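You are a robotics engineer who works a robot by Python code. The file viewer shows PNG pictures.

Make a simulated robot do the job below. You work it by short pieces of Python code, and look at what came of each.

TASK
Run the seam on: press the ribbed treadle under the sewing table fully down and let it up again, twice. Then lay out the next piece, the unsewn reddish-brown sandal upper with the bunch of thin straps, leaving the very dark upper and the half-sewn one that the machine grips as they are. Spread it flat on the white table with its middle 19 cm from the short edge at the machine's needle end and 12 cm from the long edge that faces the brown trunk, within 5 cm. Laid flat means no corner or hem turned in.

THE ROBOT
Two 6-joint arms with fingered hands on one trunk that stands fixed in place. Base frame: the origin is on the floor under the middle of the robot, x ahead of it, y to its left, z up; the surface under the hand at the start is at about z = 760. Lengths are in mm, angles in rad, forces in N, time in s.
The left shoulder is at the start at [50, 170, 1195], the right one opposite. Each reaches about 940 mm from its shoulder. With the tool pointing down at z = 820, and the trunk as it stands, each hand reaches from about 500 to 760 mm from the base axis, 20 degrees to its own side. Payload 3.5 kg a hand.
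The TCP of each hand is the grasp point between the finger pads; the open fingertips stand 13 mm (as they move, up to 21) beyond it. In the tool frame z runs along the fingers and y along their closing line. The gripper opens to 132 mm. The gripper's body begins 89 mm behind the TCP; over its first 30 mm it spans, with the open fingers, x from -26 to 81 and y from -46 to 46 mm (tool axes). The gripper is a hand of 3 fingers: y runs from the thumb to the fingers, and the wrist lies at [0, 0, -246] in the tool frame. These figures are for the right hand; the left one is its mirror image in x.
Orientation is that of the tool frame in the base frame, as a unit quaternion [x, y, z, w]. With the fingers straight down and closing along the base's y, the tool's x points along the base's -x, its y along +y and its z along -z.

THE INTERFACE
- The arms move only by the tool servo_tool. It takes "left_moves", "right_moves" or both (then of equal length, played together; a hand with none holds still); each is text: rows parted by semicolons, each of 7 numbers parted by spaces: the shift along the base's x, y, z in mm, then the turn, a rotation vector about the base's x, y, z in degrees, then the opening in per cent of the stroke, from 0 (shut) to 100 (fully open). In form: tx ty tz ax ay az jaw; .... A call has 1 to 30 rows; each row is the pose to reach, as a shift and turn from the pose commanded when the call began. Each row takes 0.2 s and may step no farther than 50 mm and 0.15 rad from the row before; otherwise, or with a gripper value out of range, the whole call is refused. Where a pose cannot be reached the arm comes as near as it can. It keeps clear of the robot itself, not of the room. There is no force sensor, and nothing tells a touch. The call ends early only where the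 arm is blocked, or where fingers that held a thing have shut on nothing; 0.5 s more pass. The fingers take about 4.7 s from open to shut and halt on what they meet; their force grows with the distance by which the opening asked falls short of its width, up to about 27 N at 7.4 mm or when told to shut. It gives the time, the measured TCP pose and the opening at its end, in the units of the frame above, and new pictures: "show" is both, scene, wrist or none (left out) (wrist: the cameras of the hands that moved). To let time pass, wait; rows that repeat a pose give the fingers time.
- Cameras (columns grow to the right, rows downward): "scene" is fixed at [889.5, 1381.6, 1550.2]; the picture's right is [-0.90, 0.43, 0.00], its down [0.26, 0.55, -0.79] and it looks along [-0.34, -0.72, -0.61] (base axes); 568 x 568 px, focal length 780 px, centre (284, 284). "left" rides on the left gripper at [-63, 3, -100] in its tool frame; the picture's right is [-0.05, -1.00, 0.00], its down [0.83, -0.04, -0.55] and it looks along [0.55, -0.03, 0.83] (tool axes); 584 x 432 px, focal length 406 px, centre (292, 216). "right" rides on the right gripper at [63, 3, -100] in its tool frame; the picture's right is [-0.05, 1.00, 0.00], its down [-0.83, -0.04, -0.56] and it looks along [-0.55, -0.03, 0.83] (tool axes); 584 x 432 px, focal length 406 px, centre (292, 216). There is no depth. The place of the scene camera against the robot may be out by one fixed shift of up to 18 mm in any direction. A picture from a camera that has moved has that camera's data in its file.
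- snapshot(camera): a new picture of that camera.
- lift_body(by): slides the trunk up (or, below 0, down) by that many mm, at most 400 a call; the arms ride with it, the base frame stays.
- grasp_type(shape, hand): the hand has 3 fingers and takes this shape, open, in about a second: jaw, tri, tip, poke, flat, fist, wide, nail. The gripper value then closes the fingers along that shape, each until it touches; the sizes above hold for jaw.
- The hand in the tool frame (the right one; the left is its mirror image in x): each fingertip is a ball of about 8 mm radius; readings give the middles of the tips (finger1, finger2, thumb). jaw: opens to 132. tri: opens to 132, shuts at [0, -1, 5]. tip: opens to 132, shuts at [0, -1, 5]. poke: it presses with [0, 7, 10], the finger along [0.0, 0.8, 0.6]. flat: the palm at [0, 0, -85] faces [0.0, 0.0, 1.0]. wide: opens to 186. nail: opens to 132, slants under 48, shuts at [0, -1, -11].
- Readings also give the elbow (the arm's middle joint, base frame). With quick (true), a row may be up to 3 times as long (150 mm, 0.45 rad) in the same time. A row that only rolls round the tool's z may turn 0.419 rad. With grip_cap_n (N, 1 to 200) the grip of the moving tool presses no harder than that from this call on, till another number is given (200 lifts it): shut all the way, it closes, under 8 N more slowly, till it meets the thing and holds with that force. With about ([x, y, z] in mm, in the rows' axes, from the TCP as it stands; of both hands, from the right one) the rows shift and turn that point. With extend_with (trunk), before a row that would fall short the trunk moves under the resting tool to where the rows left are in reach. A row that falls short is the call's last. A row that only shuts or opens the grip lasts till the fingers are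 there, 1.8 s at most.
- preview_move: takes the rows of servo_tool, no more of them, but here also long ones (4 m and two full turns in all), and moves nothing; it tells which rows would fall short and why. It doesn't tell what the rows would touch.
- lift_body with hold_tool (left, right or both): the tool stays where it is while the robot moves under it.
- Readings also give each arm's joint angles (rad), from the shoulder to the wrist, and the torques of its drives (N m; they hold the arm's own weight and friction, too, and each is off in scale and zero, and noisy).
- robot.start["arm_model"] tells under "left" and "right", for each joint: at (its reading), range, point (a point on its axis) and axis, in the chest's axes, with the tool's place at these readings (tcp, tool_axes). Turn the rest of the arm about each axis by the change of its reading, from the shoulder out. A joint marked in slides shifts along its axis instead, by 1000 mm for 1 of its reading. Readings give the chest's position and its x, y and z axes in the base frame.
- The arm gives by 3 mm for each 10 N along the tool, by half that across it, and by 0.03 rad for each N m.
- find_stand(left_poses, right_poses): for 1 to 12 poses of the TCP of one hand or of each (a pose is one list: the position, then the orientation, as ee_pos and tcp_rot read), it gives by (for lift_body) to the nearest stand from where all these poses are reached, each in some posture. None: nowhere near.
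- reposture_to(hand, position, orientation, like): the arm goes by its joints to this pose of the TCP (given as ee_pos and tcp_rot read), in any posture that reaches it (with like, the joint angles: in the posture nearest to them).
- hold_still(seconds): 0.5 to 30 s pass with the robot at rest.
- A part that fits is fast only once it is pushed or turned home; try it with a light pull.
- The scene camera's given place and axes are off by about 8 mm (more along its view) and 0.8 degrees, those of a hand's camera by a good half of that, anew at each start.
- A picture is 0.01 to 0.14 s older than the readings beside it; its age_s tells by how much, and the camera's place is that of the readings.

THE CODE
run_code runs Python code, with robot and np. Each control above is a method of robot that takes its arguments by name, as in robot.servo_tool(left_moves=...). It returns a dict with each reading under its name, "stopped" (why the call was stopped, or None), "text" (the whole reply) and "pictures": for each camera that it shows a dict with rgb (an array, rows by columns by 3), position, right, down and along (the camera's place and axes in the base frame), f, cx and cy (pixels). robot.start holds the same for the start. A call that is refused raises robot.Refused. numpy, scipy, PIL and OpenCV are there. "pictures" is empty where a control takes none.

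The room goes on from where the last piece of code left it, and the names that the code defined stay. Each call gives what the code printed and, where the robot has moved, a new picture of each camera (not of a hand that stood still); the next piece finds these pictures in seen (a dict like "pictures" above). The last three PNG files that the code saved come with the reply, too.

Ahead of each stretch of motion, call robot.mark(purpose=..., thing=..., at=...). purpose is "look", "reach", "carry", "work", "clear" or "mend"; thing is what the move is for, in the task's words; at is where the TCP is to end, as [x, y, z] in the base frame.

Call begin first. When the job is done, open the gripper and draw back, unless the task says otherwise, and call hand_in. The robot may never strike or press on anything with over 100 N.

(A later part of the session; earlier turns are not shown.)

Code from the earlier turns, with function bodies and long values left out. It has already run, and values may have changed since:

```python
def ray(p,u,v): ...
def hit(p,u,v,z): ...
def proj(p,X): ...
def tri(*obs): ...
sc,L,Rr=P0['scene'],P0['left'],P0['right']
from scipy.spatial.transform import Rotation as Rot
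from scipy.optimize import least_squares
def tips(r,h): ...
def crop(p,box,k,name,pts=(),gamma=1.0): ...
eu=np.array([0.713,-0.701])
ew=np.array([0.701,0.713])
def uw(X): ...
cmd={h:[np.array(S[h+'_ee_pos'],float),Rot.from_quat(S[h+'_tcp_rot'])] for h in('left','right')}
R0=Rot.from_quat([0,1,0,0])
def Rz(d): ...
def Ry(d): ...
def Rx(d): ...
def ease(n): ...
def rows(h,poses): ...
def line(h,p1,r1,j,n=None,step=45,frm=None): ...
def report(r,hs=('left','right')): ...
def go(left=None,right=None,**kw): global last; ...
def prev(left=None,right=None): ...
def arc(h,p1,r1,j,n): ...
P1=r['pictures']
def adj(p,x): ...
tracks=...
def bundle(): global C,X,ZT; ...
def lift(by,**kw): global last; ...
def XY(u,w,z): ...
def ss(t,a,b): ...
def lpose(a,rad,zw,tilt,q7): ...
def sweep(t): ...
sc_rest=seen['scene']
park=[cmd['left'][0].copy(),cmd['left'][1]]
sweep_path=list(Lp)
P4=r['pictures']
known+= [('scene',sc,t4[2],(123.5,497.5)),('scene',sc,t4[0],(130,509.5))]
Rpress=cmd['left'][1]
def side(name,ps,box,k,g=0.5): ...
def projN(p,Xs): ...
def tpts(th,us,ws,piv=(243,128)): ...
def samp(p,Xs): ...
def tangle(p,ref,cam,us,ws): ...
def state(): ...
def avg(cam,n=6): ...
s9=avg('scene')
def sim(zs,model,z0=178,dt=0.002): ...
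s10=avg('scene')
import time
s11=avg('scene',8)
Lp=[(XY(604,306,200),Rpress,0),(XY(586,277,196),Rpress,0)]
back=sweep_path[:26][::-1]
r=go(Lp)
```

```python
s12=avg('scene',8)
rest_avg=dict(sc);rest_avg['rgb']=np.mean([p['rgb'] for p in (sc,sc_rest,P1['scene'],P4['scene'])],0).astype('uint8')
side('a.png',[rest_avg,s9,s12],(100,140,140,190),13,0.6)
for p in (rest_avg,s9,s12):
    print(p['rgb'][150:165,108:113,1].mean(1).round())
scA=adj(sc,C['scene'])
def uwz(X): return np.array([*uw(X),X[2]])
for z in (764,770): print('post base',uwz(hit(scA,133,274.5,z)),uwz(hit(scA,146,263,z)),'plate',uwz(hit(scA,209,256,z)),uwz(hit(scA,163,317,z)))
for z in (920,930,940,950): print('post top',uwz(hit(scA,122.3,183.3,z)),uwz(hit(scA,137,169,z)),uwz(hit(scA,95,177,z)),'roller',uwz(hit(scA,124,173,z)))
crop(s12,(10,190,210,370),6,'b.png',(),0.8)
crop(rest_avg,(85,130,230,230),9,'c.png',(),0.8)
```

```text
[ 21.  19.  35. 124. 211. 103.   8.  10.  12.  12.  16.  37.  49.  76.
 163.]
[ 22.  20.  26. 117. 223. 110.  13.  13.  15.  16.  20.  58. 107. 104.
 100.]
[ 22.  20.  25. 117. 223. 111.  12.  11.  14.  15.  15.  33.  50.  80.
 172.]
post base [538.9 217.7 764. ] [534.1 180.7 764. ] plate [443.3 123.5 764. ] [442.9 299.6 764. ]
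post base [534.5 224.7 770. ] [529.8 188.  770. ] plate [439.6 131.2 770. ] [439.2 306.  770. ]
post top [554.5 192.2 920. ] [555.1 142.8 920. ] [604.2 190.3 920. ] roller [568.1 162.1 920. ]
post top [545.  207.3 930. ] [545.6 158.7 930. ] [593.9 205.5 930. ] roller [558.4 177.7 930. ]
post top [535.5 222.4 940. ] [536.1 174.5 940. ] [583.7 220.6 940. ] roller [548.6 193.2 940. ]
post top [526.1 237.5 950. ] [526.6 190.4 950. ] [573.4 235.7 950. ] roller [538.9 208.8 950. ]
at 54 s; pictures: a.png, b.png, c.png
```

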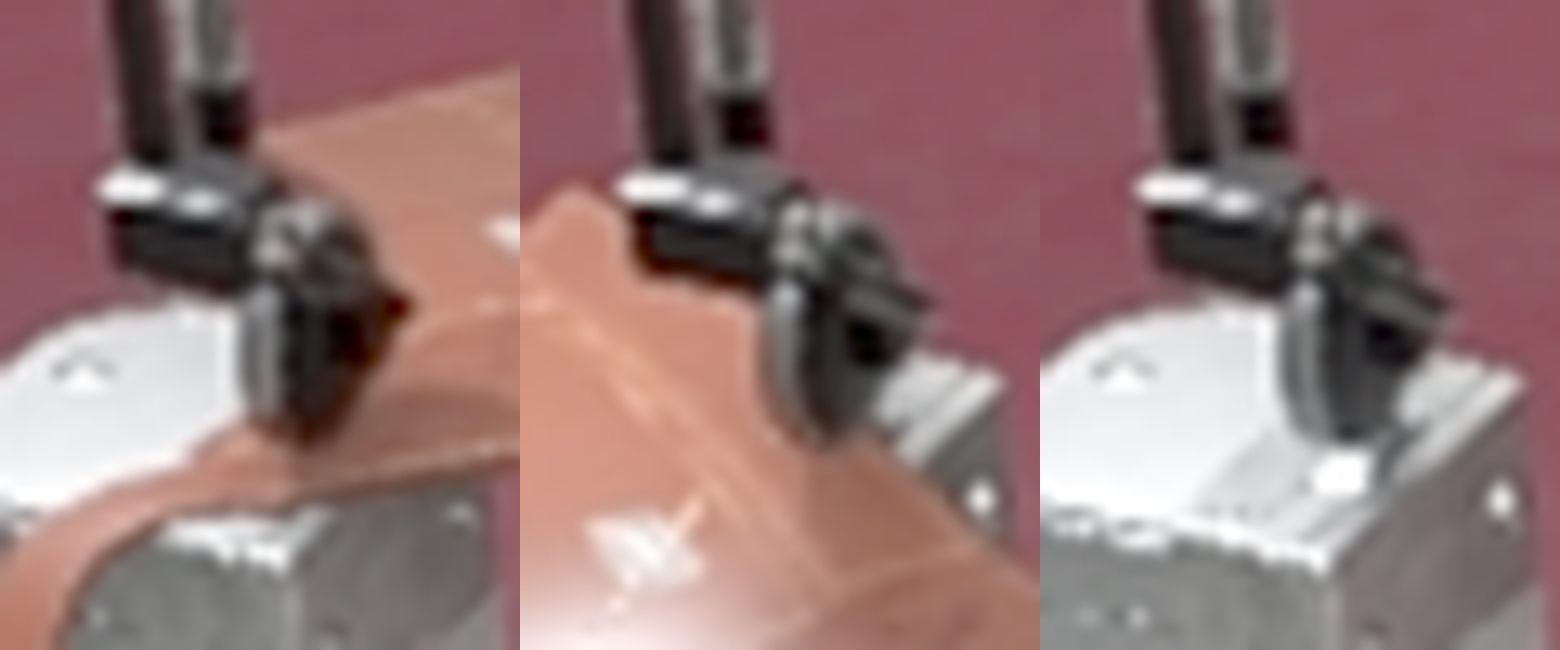

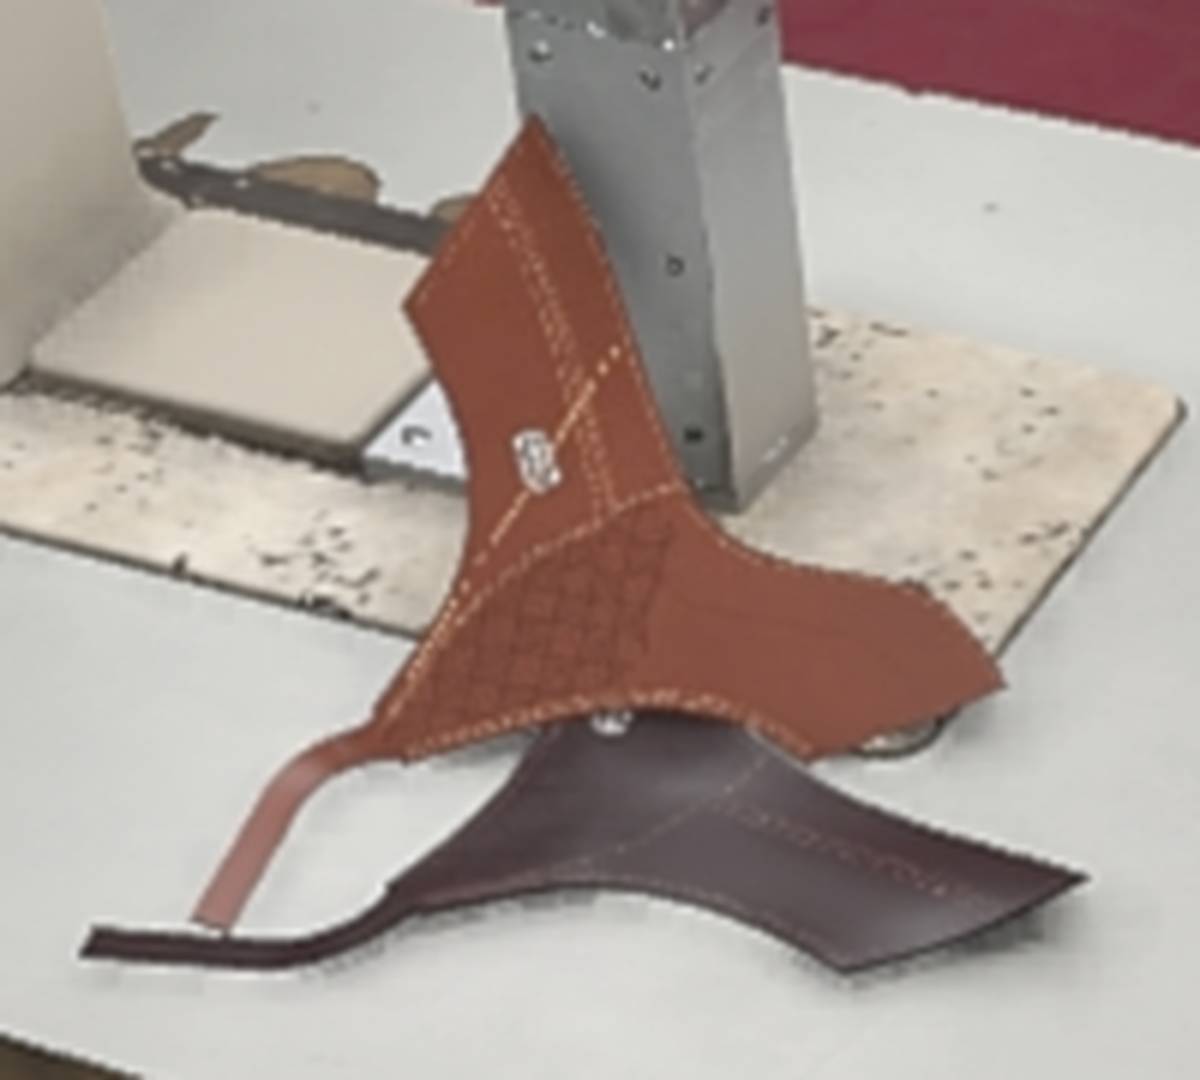

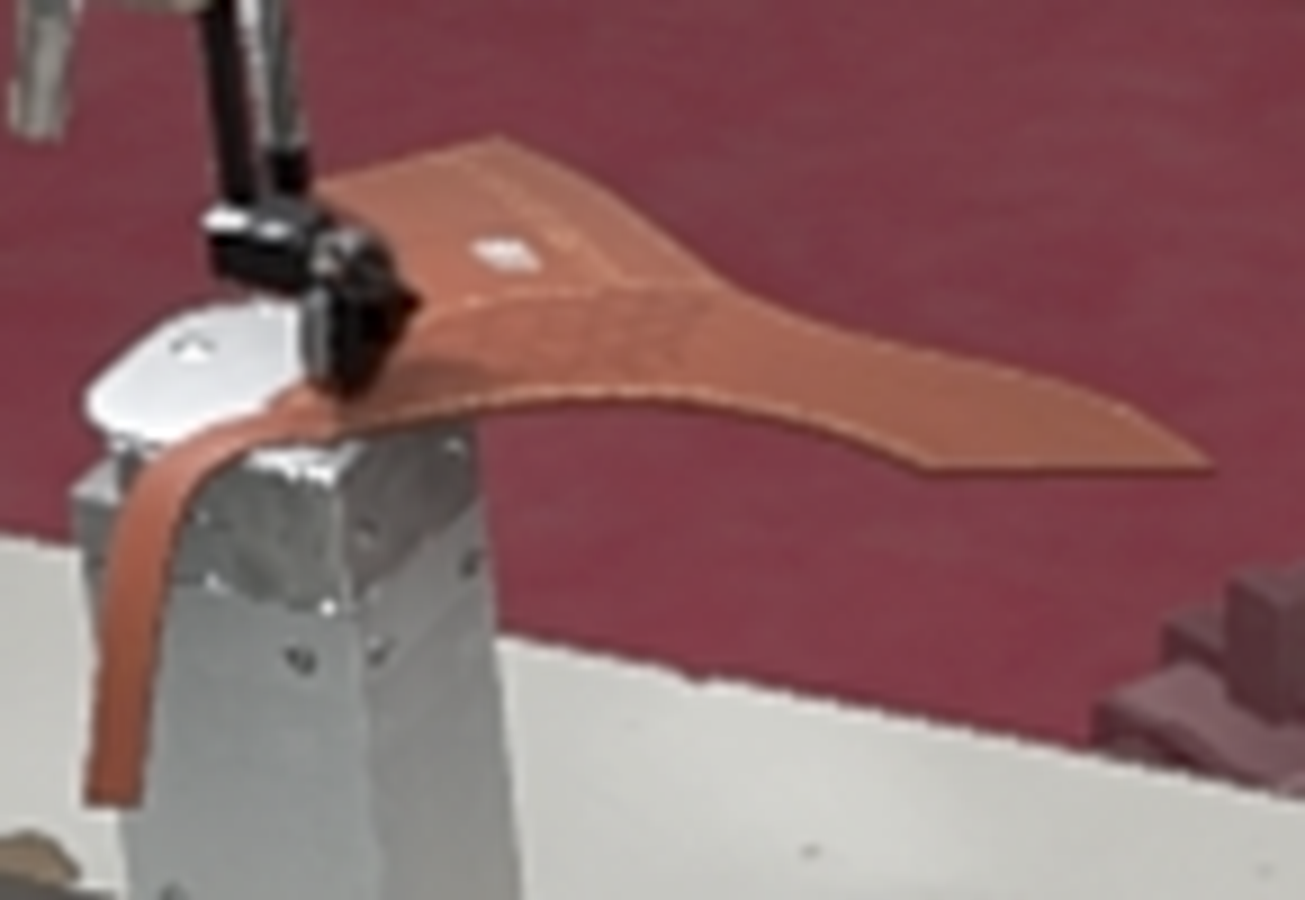

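```python
def cv(d,o,k): return {n:(o[0]+x/k,o[1]+y/k) for n,(x,y) in d.items()}
obs={'rest':cv(dict(a=(500,134),b=(312,186),logo=(505,254),c=(1218,465),d=(930,468),e=(335,437),g=(722,286),h=(1125,402),k=(628,288)),(85,130),9),
 's9':cv(dict(a=(348,238),b=(199,360),logo=(381,436),c=(997,568),d=(776,654),e=(270,707),g=(565,436),h=(925,510),k=(480,462)),(55,120),7),
 'now':cv(dict(a=(536,112),b=(403,305),logo=(538,461),c=(1007,684),d=(815,759),e=(405,762),g=(688,486),h=(930,588),k=(610,512)),(10,190),6)}
pn=list(obs['now'])
def fsfm(x,full=False):
    Pn=x[:27].reshape(9,3);c=Pn.mean(0);res=[];out={}
    for j,fr in enumerate(['now','rest','s9']):
        Q=Pn if j==0 else Rot.from_rotvec(x[21+6*j:24+6*j]).apply(Pn-c)+c+x[24+6*j:27+6*j]
        out[fr]=Q
        for n,q in zip(pn,Q): res.append((proj(scA,q)-obs[fr][n])/0.5)
    res.append([(uw(Pn[0])[1]-223)/3,(out['rest'][5][2]-938)/2,(out['s9'][6][2]-936)/3,(Pn[4][2]-768)/4])
    return out if full else np.concatenate(res)
z0=dict(a=865,b=840,logo=830,c=775,d=768,e=790,g=820,h=790,k=822)
x0=np.r_[np.concatenate([hit(scA,*obs['now'][n],z0[n]) for n in pn]),0.7*eu,0,-130*ew,120,0.3*eu,0,-50*ew,110]
s=least_squares(fsfm,x0,x_scale='jac');o=fsfm(s.x,True);print('rms',np.sqrt(np.mean(s.fun**2)),s.fun[-4:])
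for i,n in enumerate(pn): print(n,'now',uwz(o['now'][i]),'rest',uwz(o['rest'][i]),'s9',uwz(o['s9'][i]))
B=np.array([[*eu,0],[*ew,0],[0,0,1]])
print(np.degrees(B@s.x[27:30]),np.degrees(B@s.x[33:36]))
print('strap tip now',uwz(hit(scA,10+210/6,190+922/6,763)))
```

```text
rms 1.4730555524831117 [-0.5 -0.1  2.1 -1.2]
a now [582.1 221.5 883.3] rest [602.3  44.8 907.4] s9 [602.8 158.3 946.2]
b now [601.7 267.4 847.1] rest [607.9 103.9 924. ] s9 [602.7 220.  945.2]
logo now [556.5 285.7 821.5] rest [556.2 122.3 929. ] s9 [549.5 234.2 944.3]
c now [426.4 279.5 779.7] rest [420.6 117.5 911.9] s9 [415.4 212.3 928.4]
d now [469.7 308.  763.4] rest [455.6 157.6 923. ] s9 [446.5 256.9 927.7]
e now [568.6 339.9 757.4] rest [546.4 206.1 937.7] s9 [532.3 315.7 928.7]
g now [518.1 277.4 818.3] rest [519.1 110.1 923.6] s9 [513.8 217.6 942.4]
h now [446.5 270.6 797.2] rest [445.2 104.1 912.5] s9 [441.1 201.9 932.9]
k now [533.9 288.6 812.9] rest [531.9 124.7 928.5] s9 [525.1 234.1 943. ]
[55.4 12.1 11.7] [38.3 14.8 14.9]
strap tip now [578.2 416.3 763. ]
at 54 s; pictures: none, as the robot has not moved
```

```python
def rpose(tilt,az=45.5,roll=0): return Rz(az)*Ry(-tilt)*Rz(-90+roll)*R0
cmd['right'][0]=np.array([453.,-21,914.5])
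Rp=line('right',XY(468,150,905),rpose(48),62)
print(len(Rp));prev(right=Rp)
robot.mark(purpose='mend',thing='half-sewn upper that ran out of the machine',at=[float(x) for x in Rp[-1][0]])
r=go(right=Rp,show='both');r13=r
R13=avg('right',4);s13=avg('scene',6)
crop(R13,(0,0,584,432),2.4,'a.png',(),0.7)
crop(adj(s13,C['scene']),(60,60,300,340),4,'b.png',tips(r,'right'),0.8)
```

```text
14
every row is in reach
right fingertips at the last pose, as now bent (base frame): [[544.0, 346.0, 904.0], [561.0, 329.0, 904.0], [548.0, 333.0, 899.0]]
t 57.5 stopped None chest [-0.3, 0.7, 1125.6]
right [551.5, 334.5, 904.0] err [ 2.7  0.6 -1. ] rot err [0.  0.2 0.1] w 80.8 
   q [-0.784, 1.463, 0.0, 0.112, 0.019, -0.627, -0.021] tau [-0.87, 12.49, 0.15, -1.8, -0.02, 0.68, 0.07] 
   tips [[11.8, 48.6, 5.8], [-11.6, 49.5, 5.1], [-0.6, -49.4, 4.7]]
at 57 s; pictures: scene, right, a.png, b.png
```

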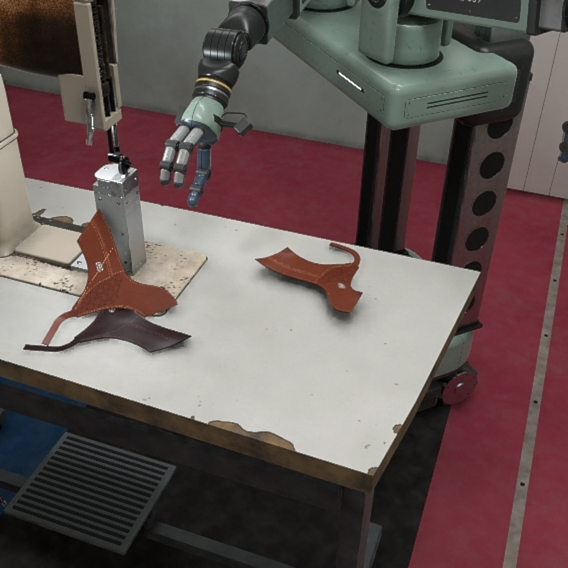

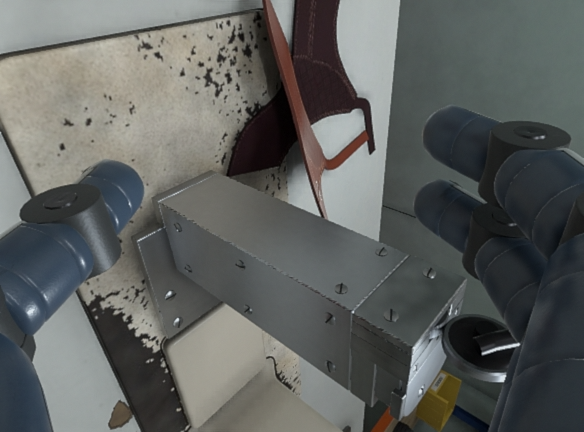

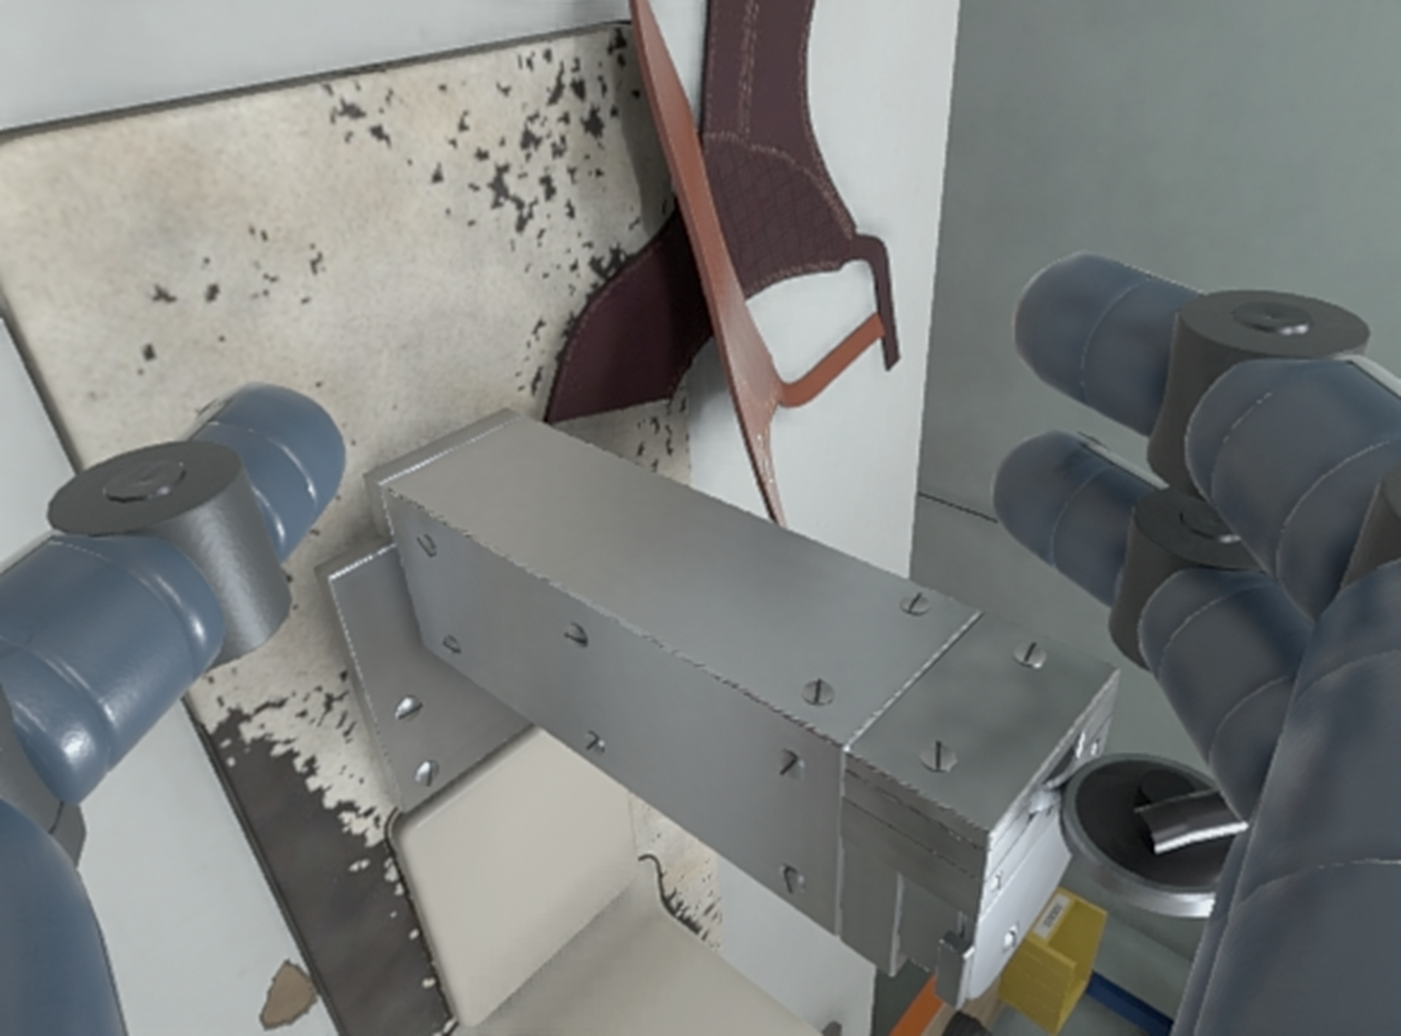

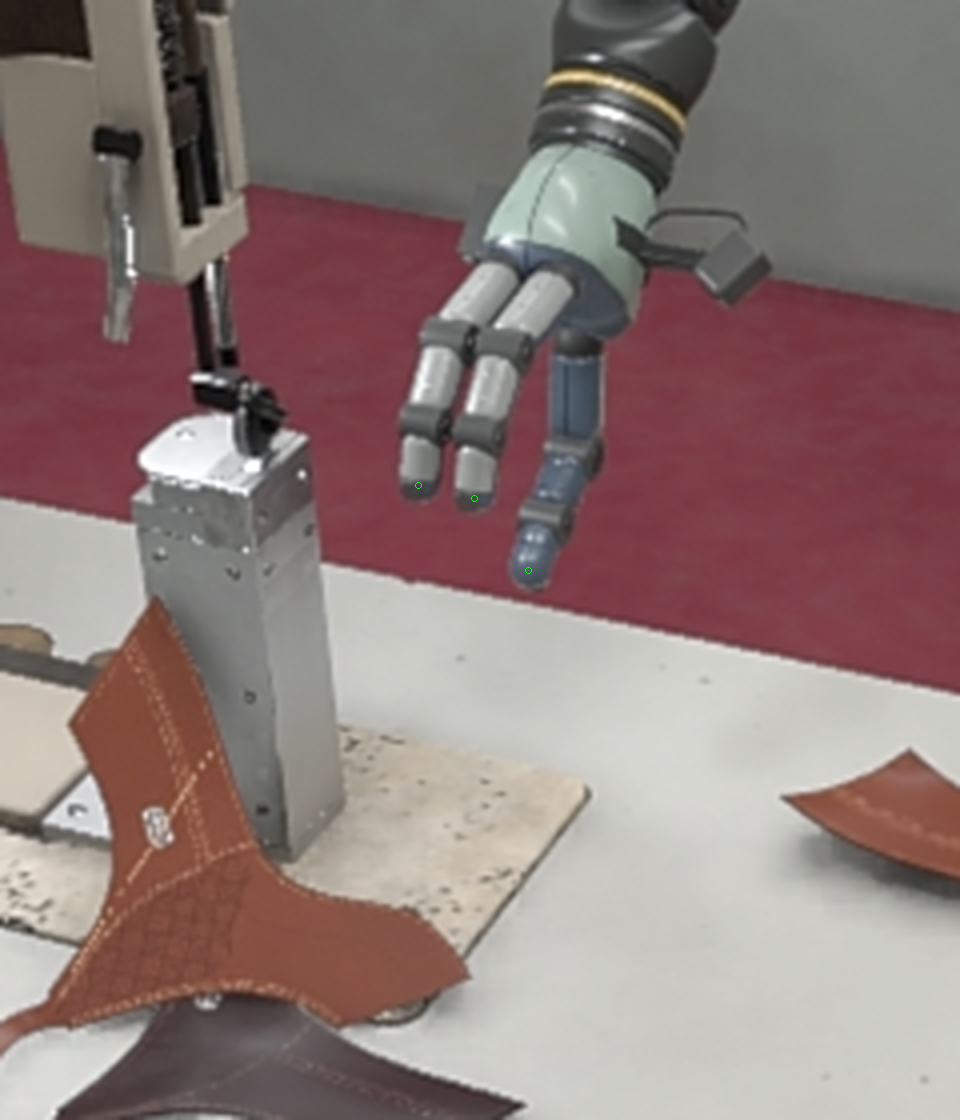

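```python
k=2.4
for n,a,b in [('pNL',(990,838),(137,169)),('pFL',(1117,668),(122.3,183.3)),('sc1',(938,755),(135.4,178.4)),('sc2',(1030,655),(125.7,189.3)),('sc3',(818,691),(137.3,192.7)),('sc4',(915,603),(127.3,202.3)),('darktip',(893,364),(10+85/6,190+942/6))]:
    tracks[n]=[('scene',sc,*b),('right',R13,a[0]/k,a[1]/k)]
tracks['bs1']=[('right',R13,407/k,708/k),('right',Rr,517.5,19.5)]; del tracks['bs1']
tracks['bs2']=[('right',R13,426/k,772/k),('right',Rr,517.5,19.5),('scene',sc,10+446/5,140+513/5)]
t13=tips(r13,'right')
known+=[('scene',sc,t13[0],(60+474/4,60+493/4)),('scene',sc,t13[1],(60+419/4,60+482/4)),('scene',sc,t13[2],(60+531/4,60+569/4))]
bundle()
scA=adj(sc,C['scene']);R13A=adj(R13,C['right'])
crop(R13,(230,0,400,230),5,'a.png',(),0.7)
crop(R13,(395,270,525,400),8,'b.png',(),0.7)
```

```text
{'scene': array([12.1,  4.9, 18.6,  0.5,  0.4, -1.1]), 'left': array([-1. ,  3. ,  1.6, -0.1, -0. , -0. ]), 'right': array([ 4.4,  3.8,  1.6, -0.1, -0. ,  0.3])} ZT 760.8504769941345 max res 2.267912184521954
A [105.7 555.8 760.9] [-3.6 -2.4] [[0.1, 0.1], [0.1, -0.1]]
strap [306.8 387.3 767.2] [257.9  18.4] [[-0.4, 0.0], [-0.1, 0.2]]
logo [353.6 515.2 777.9] [201.6 142.4] [[0.1, -0.0], [0.0, -0.0]]
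c1 [340.  558.8 791.1] [161.4 163.9] [[0.2, -0.0], [0.0, -0.1]]
c2 [383.6 594.3 791.3] [167.5 219.8] [[-0.3, 0.0], [-0.1, 0.1]]
tNR [782.2  39.3 147.6] [840.7 103.5] [[-0.2, -0.3], [0.4, -0.6], [0.8, 1.8], [-0.4, -0.4]]
tNL [579.1 241.8 146.6] [554.  105.6] [[0.7, 0.1], [-0.4, -0.1], [-0.0, 0.3]]
rib1R [784.6  61.1 150.3] [827.3 120.7] [[-0.1, -0.0], [0.1, -0.1]]
rib1L [600.9 243.4 150.8] [568.5 122. ] [[0.0, 0.0], [-0.0, 0.0]]
sp2 [730.2 -16.4 760.8] [842.8  27.3] [[0.1, -0.1], [-0.2, 0.2]]
sp3 [708.2  74.9 760.9] [763.1  77. ] [[0.1, -0.0], [-0.2, -0.0]]
sp4 [855.  -21.8 760.8] [935.5 111. ] [[-0.0, -0.1], [-0.0, 0.1]]
tFR [950.4 207.7 146.3] [842.6 341.5] [[0.2, 0.1], [-0.1, 0.1]]
tFL [748.2 408.2 145.1] [557.9 342.7] [[0.1, 0.0], [0.0, -0.0]]
rib13L [748.2 388.2 149.4] [571.9 328.5] [[-0.3, -0.1], [-0.0, 0.0]]
pNL [615.3 307.2 940.7] [534.  177.6] [[0.0, 0.1], [0.0, 0.0]]
pFL [648.2 340.9 940.3] [533.8 224.6] [[0.0, 0.1], [0.0, 0.0]]
sc1 [620.8 314.  926.7] [533.1 186.2] [[0.3, 1.2], [0.1, 0.2]]
sc2 [643.3 336.4 926.9] [533.5 218. ] [[-0.1, -0.3], [-0.0, -0.1]]
sc3 [620.4 314.  902.9] [532.9 185.9] [[0.1, 0.1], [0.0, 0.0]]
sc4 [642.9 336.5 903. ] [533.1 217.8] [[0.1, 0.2], [0.0, 0.1]]
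darktip [843.  443.4 763.2] [600.8 434.3] [[-0.0, -0.0], [-0.0, -0.0]]
bs2 [676.5 234.  774. ] [628.9 168.2] [[0.3, -0.2], [-0.3, -0.1], [0.3, -0.3]]
at 57 s; pictures: a.png, b.png
```

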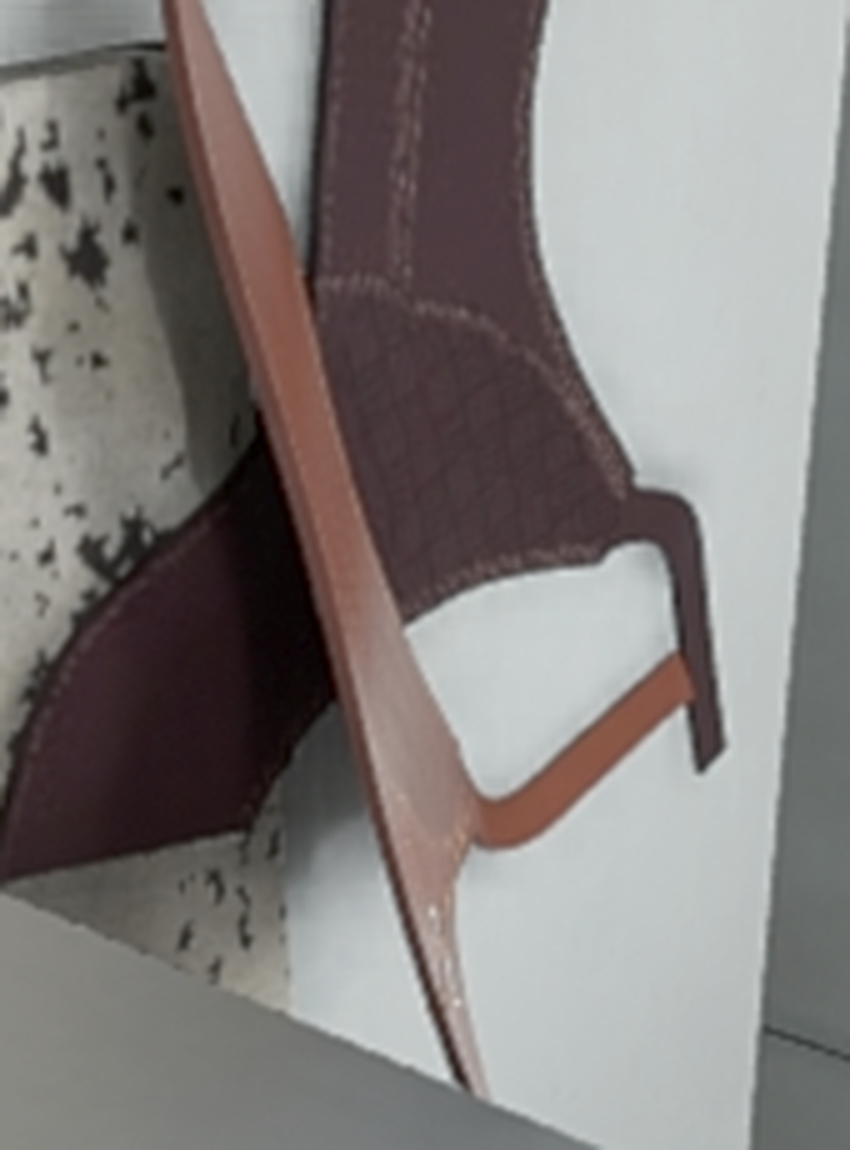

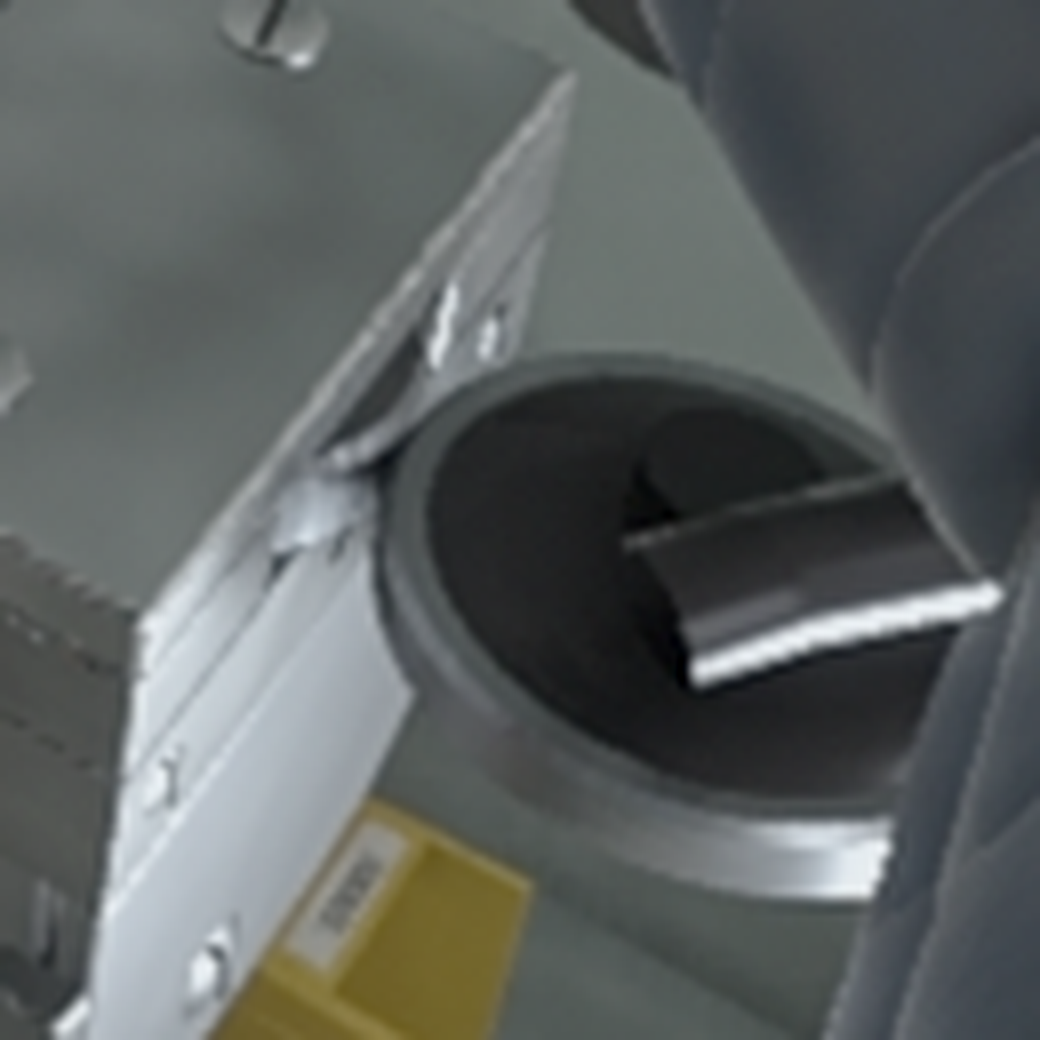

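```python
for t in t13: print(proj(R13,t),proj(R13A,t))
known+=[('right',R13,t13[0],(452,132)),('right',R13,t13[1],(439,204)),('right',R13,t13[2],(116,188))]
bundle()
scA=adj(sc,C['scene']);R13A=adj(R13,C['right'])
def oncurve(p1,q,p2,curve,zr=(750,960)):
    cu=np.array(curve,float);t=np.linspace(0,len(cu)-1,600);cu=np.c_[np.interp(t,range(len(cu)),cu[:,0]),np.interp(t,range(len(cu)),cu[:,1])]
    best=min((np.linalg.norm(cu-proj(p2,hit(p1,*q,z)),axis=1).min(),z) for z in np.arange(*zr,0.25))
    return hit(p1,*q,best[1]),round(best[0],1)
near=[(230+(x+8)/5,y/5) for x,y in [(160,-100),(165,0),(185,130),(232,320),(270,430),(320,600),(370,810),(425,990),(470,1090)]]
far=[(230+x/5,y/5) for x,y in [(205,0),(280,200),(312,310),(345,450),(405,630),(460,760),(478,800)]]
NE=[]
for x,y in [(930,588),(880,575),(830,572),(780,560),(735,540),(688,486),(650,385),(610,275)]:
    Xe,e=oncurve(scA,(10+x/6,190+y/6),R13A,near);NE.append(Xe);print('near',(x,y),uwz(Xe),e,proj(R13A,Xe))
FE=[]
for x,y in [(815,759),(750,722),(680,705),(600,706),(500,735),(405,762)]:
    Xe,e=oncurve(scA,(10+x/6,190+y/6),R13A,far);FE.append(Xe);print('far',(x,y),uwz(Xe),e,proj(R13A,Xe))
print('root',uwz(tri((scA,10+372/6,190+722/6),(R13A,230+462/5,865/5))[0]),'tip',uwz(tri((scA,10+210/6,190+922/6),(R13A,230+686/5,677/5))[0]))
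```

```text
[461.3 151.7] [447.6 135.5]
[451.6 221.2] [439.3 207.4]
[129.5 206. ] [112.6 193.3]
{'scene': array([12.4,  5.2, 18.6,  0.5,  0.4, -1.2]), 'left': array([-1. ,  2.9,  1.6, -0.2, -0. , -0. ]), 'right': array([ 3.7,  4.7,  1.7, -0. ,  0. ,  0.2])} ZT 761.1427755845139 max res 2.2604930199502604
A [105.9 555.9 761.2] [-3.5 -2.2] [[0.1, 0.1], [0.1, -0.1]]
strap [306.9 387.4 767.4] [257.9  18.6] [[-0.4, 0.0], [-0.1, 0.1]]
logo [353.7 515.2 778.1] [201.6 142.5] [[0.1, -0.0], [0.0, -0.0]]
c1 [340.1 558.8 791.2] [161.4 164. ] [[0.2, -0.0], [0.0, -0.1]]
c2 [383.7 594.3 791.4] [167.6 219.9] [[-0.3, 0.0], [-0.1, 0.1]]
tNR [782.2  38.9 147.7] [841.1 103.2] [[-0.3, -0.4], [0.4, -0.4], [0.8, 1.8], [-0.5, -0.5]]
tNL [579.2 241.2 146.3] [554.5 105.1] [[0.6, 0.1], [-0.3, 0.0], [-0.0, 0.2]]
rib1R [784.7  60.3 149.8] [827.8 120.2] [[-0.1, -0.0], [0.1, -0.1]]
rib1L [600.8 242.6 150.2] [568.9 121.3] [[0.0, 0.0], [-0.0, 0.0]]
sp2 [730.6 -17.1 761.1] [843.5  27.1] [[0.2, -0.2], [-0.4, 0.2]]
sp3 [708.5  74.2 761.2] [763.8  76.7] [[0.2, -0.1], [-0.3, -0.0]]
sp4 [855.1 -22.2 761.1] [935.9 110.8] [[0.1, -0.2], [-0.2, 0.2]]
tFR [950.4 207.3 146. ] [843.  341.2] [[0.2, 0.1], [-0.1, 0.1]]
tFL [748.1 408.2 145.3] [557.9 342.7] [[0.1, 0.0], [0.0, -0.0]]
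rib13L [748.2 388.2 149.6] [571.9 328.4] [[-0.3, -0.1], [-0.0, 0.0]]
pNL [615.2 306.3 940.3] [534.5 176.9] [[0.0, 0.1], [0.0, 0.0]]
pFL [648.1 340.  939.9] [534.4 223.9] [[0.0, 0.0], [0.0, 0.0]]
sc1 [620.6 313.1 926.4] [533.6 185.5] [[0.3, 1.2], [0.1, 0.2]]
sc2 [643.2 335.5 926.5] [534.  217.3] [[-0.1, -0.3], [-0.0, -0.1]]
sc3 [620.3 313.1 902.5] [533.4 185.2] [[0.1, 0.1], [0.0, 0.0]]
sc4 [642.8 335.7 902.6] [533.6 217.1] [[0.1, 0.2], [0.0, 0.1]]
darktip [843.  442.9 762.6] [601.2 433.9] [[0.0, 0.0], [0.0, 0.0]]
bs2 [676.7 233.3 773.7] [629.6 167.8] [[0.6, -0.2], [-0.5, -0.3], [0.1, -0.2]]
near (930, 588) [454. 265. 792.] 0.3 [270.9  33.7]
near (880, 575) [467.6 266.3 793.5] 0.3 [276.1  57.6]
near (830, 572) [480.  270.4 794. ] 0.2 [282.6  76.9]
near (780, 560) [493.1 272.8 796. ] 0.2 [288.7  97. ]
near (735, 540) [505.6 273.3 799.5] 0.3 [294.2 116.4]
near (688, 486) [521.1 268.  809.2] 0.3 [301.2 144.3]
near (650, 385) [537.3 254.8 828.8] 0.1 [311.8 182. ]
near (610, 275) [553.2 242.4 851.8] 6.6 [328.8 223.8]
far (815, 759) [467.6 308.  763.5] 0.0 [286.2  40.9]
far (750, 722) [486.  307.5 770. ] 0.1 [293.9  68.8]
far (680, 705) [504.4 310.4 772.5] 0.1 [300.2  93.5]
far (600, 706) [523.5 317.9 772.2] 0.2 [307.2 115.2]
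far (500, 735) [545.3 332.  767. ] 0.3 [314.1 133.9]
far (405, 762) [565.4 345.9 762.8] 0.1 [320.8 149. ]
root [581.7 338.3 768.3] tip [576.1 418.3 764.9]
at 57 s; pictures: none, as the robot has not moved
```

```python
def tool_of(r,h): return np.array(r[h+'_ee_pos'],float),Rot.from_quat(r[h+'_tcp_rot'])
p13,Q13=tool_of(r13,'right')
def intool(q,x):
    o,d=ray(R13A,*q);o=Q13.inv().apply(o-p13);d=Q13.inv().apply(d);return o+d*(x-o[0])/d[0]
print('closed thumb',intool((255,188),0),intool((200,189),10),intool((55,258),11))
print('-22 thumb',intool((208,183),0),intool((148,193),10),intool((10,266),11))
print('closed finger',intool((285,146),12),intool((351,133),22),intool((462,190),23))
print('dark wing edge',[uwz(hit(R13A,*q,769)) for q in [(283,88),(260,110),(240,135),(229,174)]])
Pts=np.array(NE[:5]+FE[:3]);cen=Pts.mean(0);n=np.linalg.svd(Pts-cen)[2][2];n*=np.sign(n[2]);print('n',np.round(B@n,2).tolist())
def frame(zu,yu):
    z=B.T@np.array(zu,float);z/=np.linalg.norm(z);y=B.T@np.array(yu,float);y-=(y@z)*z;y/=np.linalg.norm(y);return Rot.from_matrix(np.c_[np.cross(y,z),y,z])
Rg=frame((0.1,0.58,-0.81),B@n)
zt=Rg.apply([0,0,1]);slope=zt-(zt@n)*n;slope/=np.linalg.norm(slope)
edge=(NE[1]*0.3+NE[2]*0.7)
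G=edge+slope*15-zt*4.5+n*1
print('G',uwz(G),'wrist',uwz(G-246*zt),'slope',np.round(B@slope,2).tolist())
for nm,v in [('tip',(0,-16,4)),('dj',(0,-30,-13)),('mj',(0,-42,-42))]: print(nm,uwz(G+Rg.apply(v)))
for z in (1010,1020,1030): print('head',uwz(hit(scA,104,130,z)),uwz(hit(scA,121.5,118,z)),uwz(hit(scA,114.5,125,z)))
```

```text
closed thumb [ 0.  -6.9  1. ] [ 10.  -17.9 -15.9] [ 11.  -40.5 -41.5]
-22 thumb [  0.  -21.3   5.4] [ 10.  -30.3 -16.6] [ 11.  -48.1 -43.2]
closed finger [12.   2.5  2.2] [ 22.   18.2 -15.2] [ 23.   32.6 -43.7]
dark wing edge [array([497.1, 295.8, 769. ]), array([506.3, 271.1, 769. ]), array([517.9, 250.2, 769. ]), array([542. , 235.8, 769. ])]
n [-0.22, 0.57, 0.79]
G [476.  279.4 789.6] wrist [451.5 136.9 988.7] slope [0.03, 0.82, -0.58]
tip [479.5 268.8 777.5]
dj [480.6 247.6 783.5]
mj [480.  221.1 800.3]
head [ 570.9  198.5 1010. ] [ 567.1  152.2 1010. ] [ 564.9  177.8 1010. ]
head [ 559.5  216.1 1020. ] [ 555.7  170.7 1020. ] [ 553.6  195.7 1020. ]
head [ 548.   233.7 1030. ] [ 544.3  189.2 1030. ] [ 542.2  213.7 1030. ]
at 57 s; pictures: none, as the robot has not moved
```

```python
cmd['right'][0]=cmd['right'][0]+[1.5,0.3,-0.5]
G=edge+slope*18-zt*4.5+n*1
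Rp=line('right',G-36*slope+n*1,Rg,14,n=10)
robot.mark(purpose='mend',thing='half-sewn upper that ran out of the machine',at=[float(x) for x in G])
r=go(right=Rp);r14=r
R14=avg('right',3);s14=avg('scene',4)
crop(adj(R14,C['right']),(0,0,584,432),2,'a.png',NE[:6],0.7)
crop(adj(s14,C['scene']),(60,160,260,360),5,'b.png',tips(r,'right'),0.8)
```

```text
t 60.0 stopped None chest [-0.3, 0.8, 1125.6]
right [625.3, 403.2, 811.1] err [-0.8  0.7  1.6] rot err [-0.1 -0.1 -0.1] w 18.4 
   q [-0.819, 1.4, 0.0, 0.258, -0.168, -0.787, -0.054] tau [-0.42, 15.85, 0.27, -3.39, -0.11, 0.39, 0.04] 
   tips [[11.8, 16.8, 4.5], [-11.8, 16.6, 4.7], [0.2, -16.9, 4.2]]
at 60 s; pictures: scene, right, a.png, b.png
```

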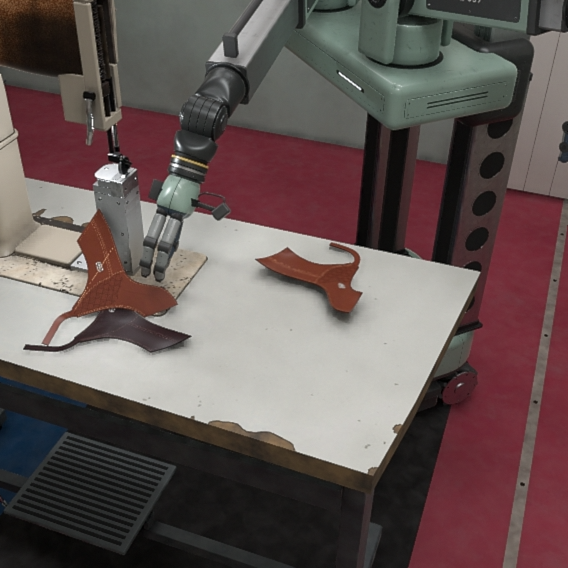

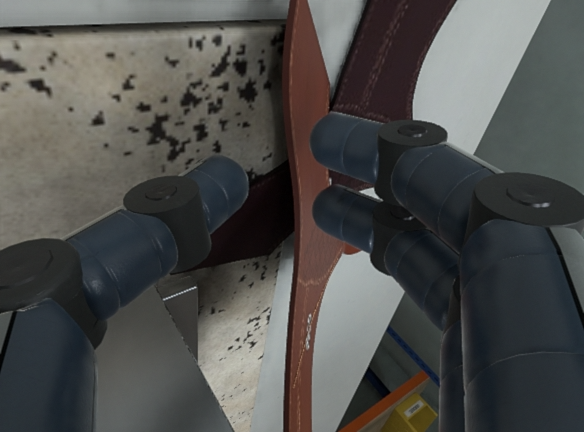

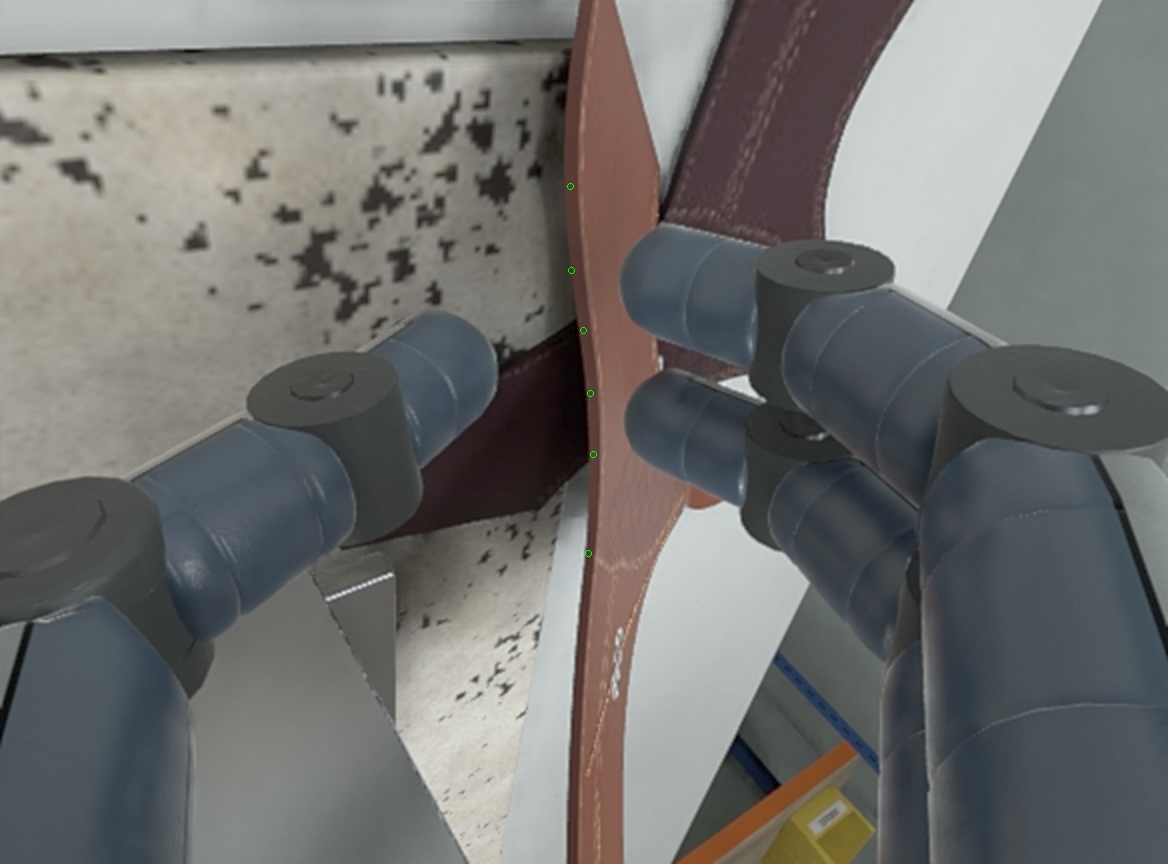

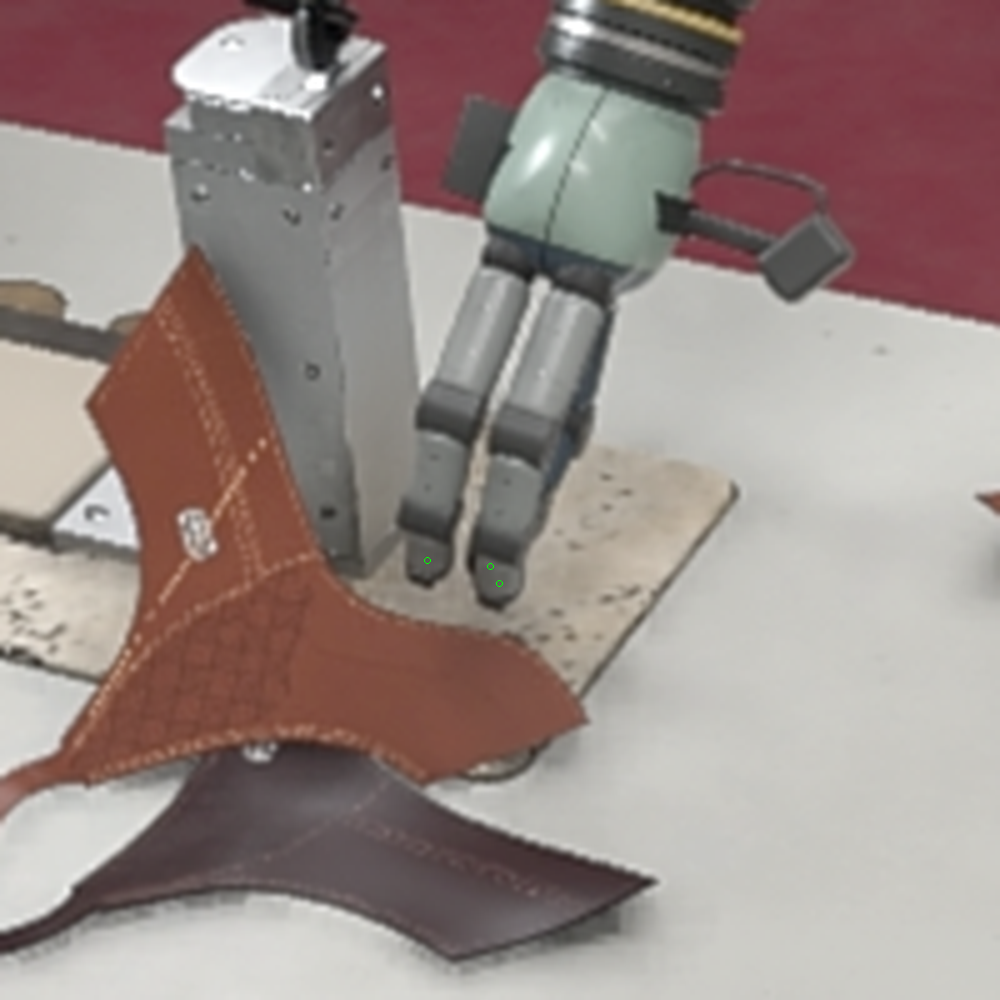

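```python
Gc=G+n*0.3
Rp=line('right',Gc,Rg,14,n=4)+[(Gc,Rg,0)]
r=go(right=Rp,grip_cap_n=7);r15=r
R15=avg('right',3);s15=avg('scene',4)
crop(adj(R15,C['right']),(0,0,584,432),2,'a.png',NE[:6],0.7)
crop(adj(s15,C['scene']),(10,160,260,370),5,'b.png',tips(r,'right'),0.8)
```

```text
t 61.0 stopped None chest [-0.3, 0.8, 1125.6]
right [636.6, 411.9, 798.2] err [-10.7 -10.4  10.1] rot err [-0.1 -0.2 -0.2] w 18.4 
   q [-0.817, 1.386, 0.0, 0.276, -0.168, -0.771, -0.054] tau [-0.59, 15.96, 0.35, -3.37, -0.09, 0.52, 0.1] 
   tips [[11.8, 16.8, 4.5], [-11.8, 16.6, 4.7], [0.2, -16.9, 4.2]]
at 61 s; pictures: scene, right, a.png, b.png
```

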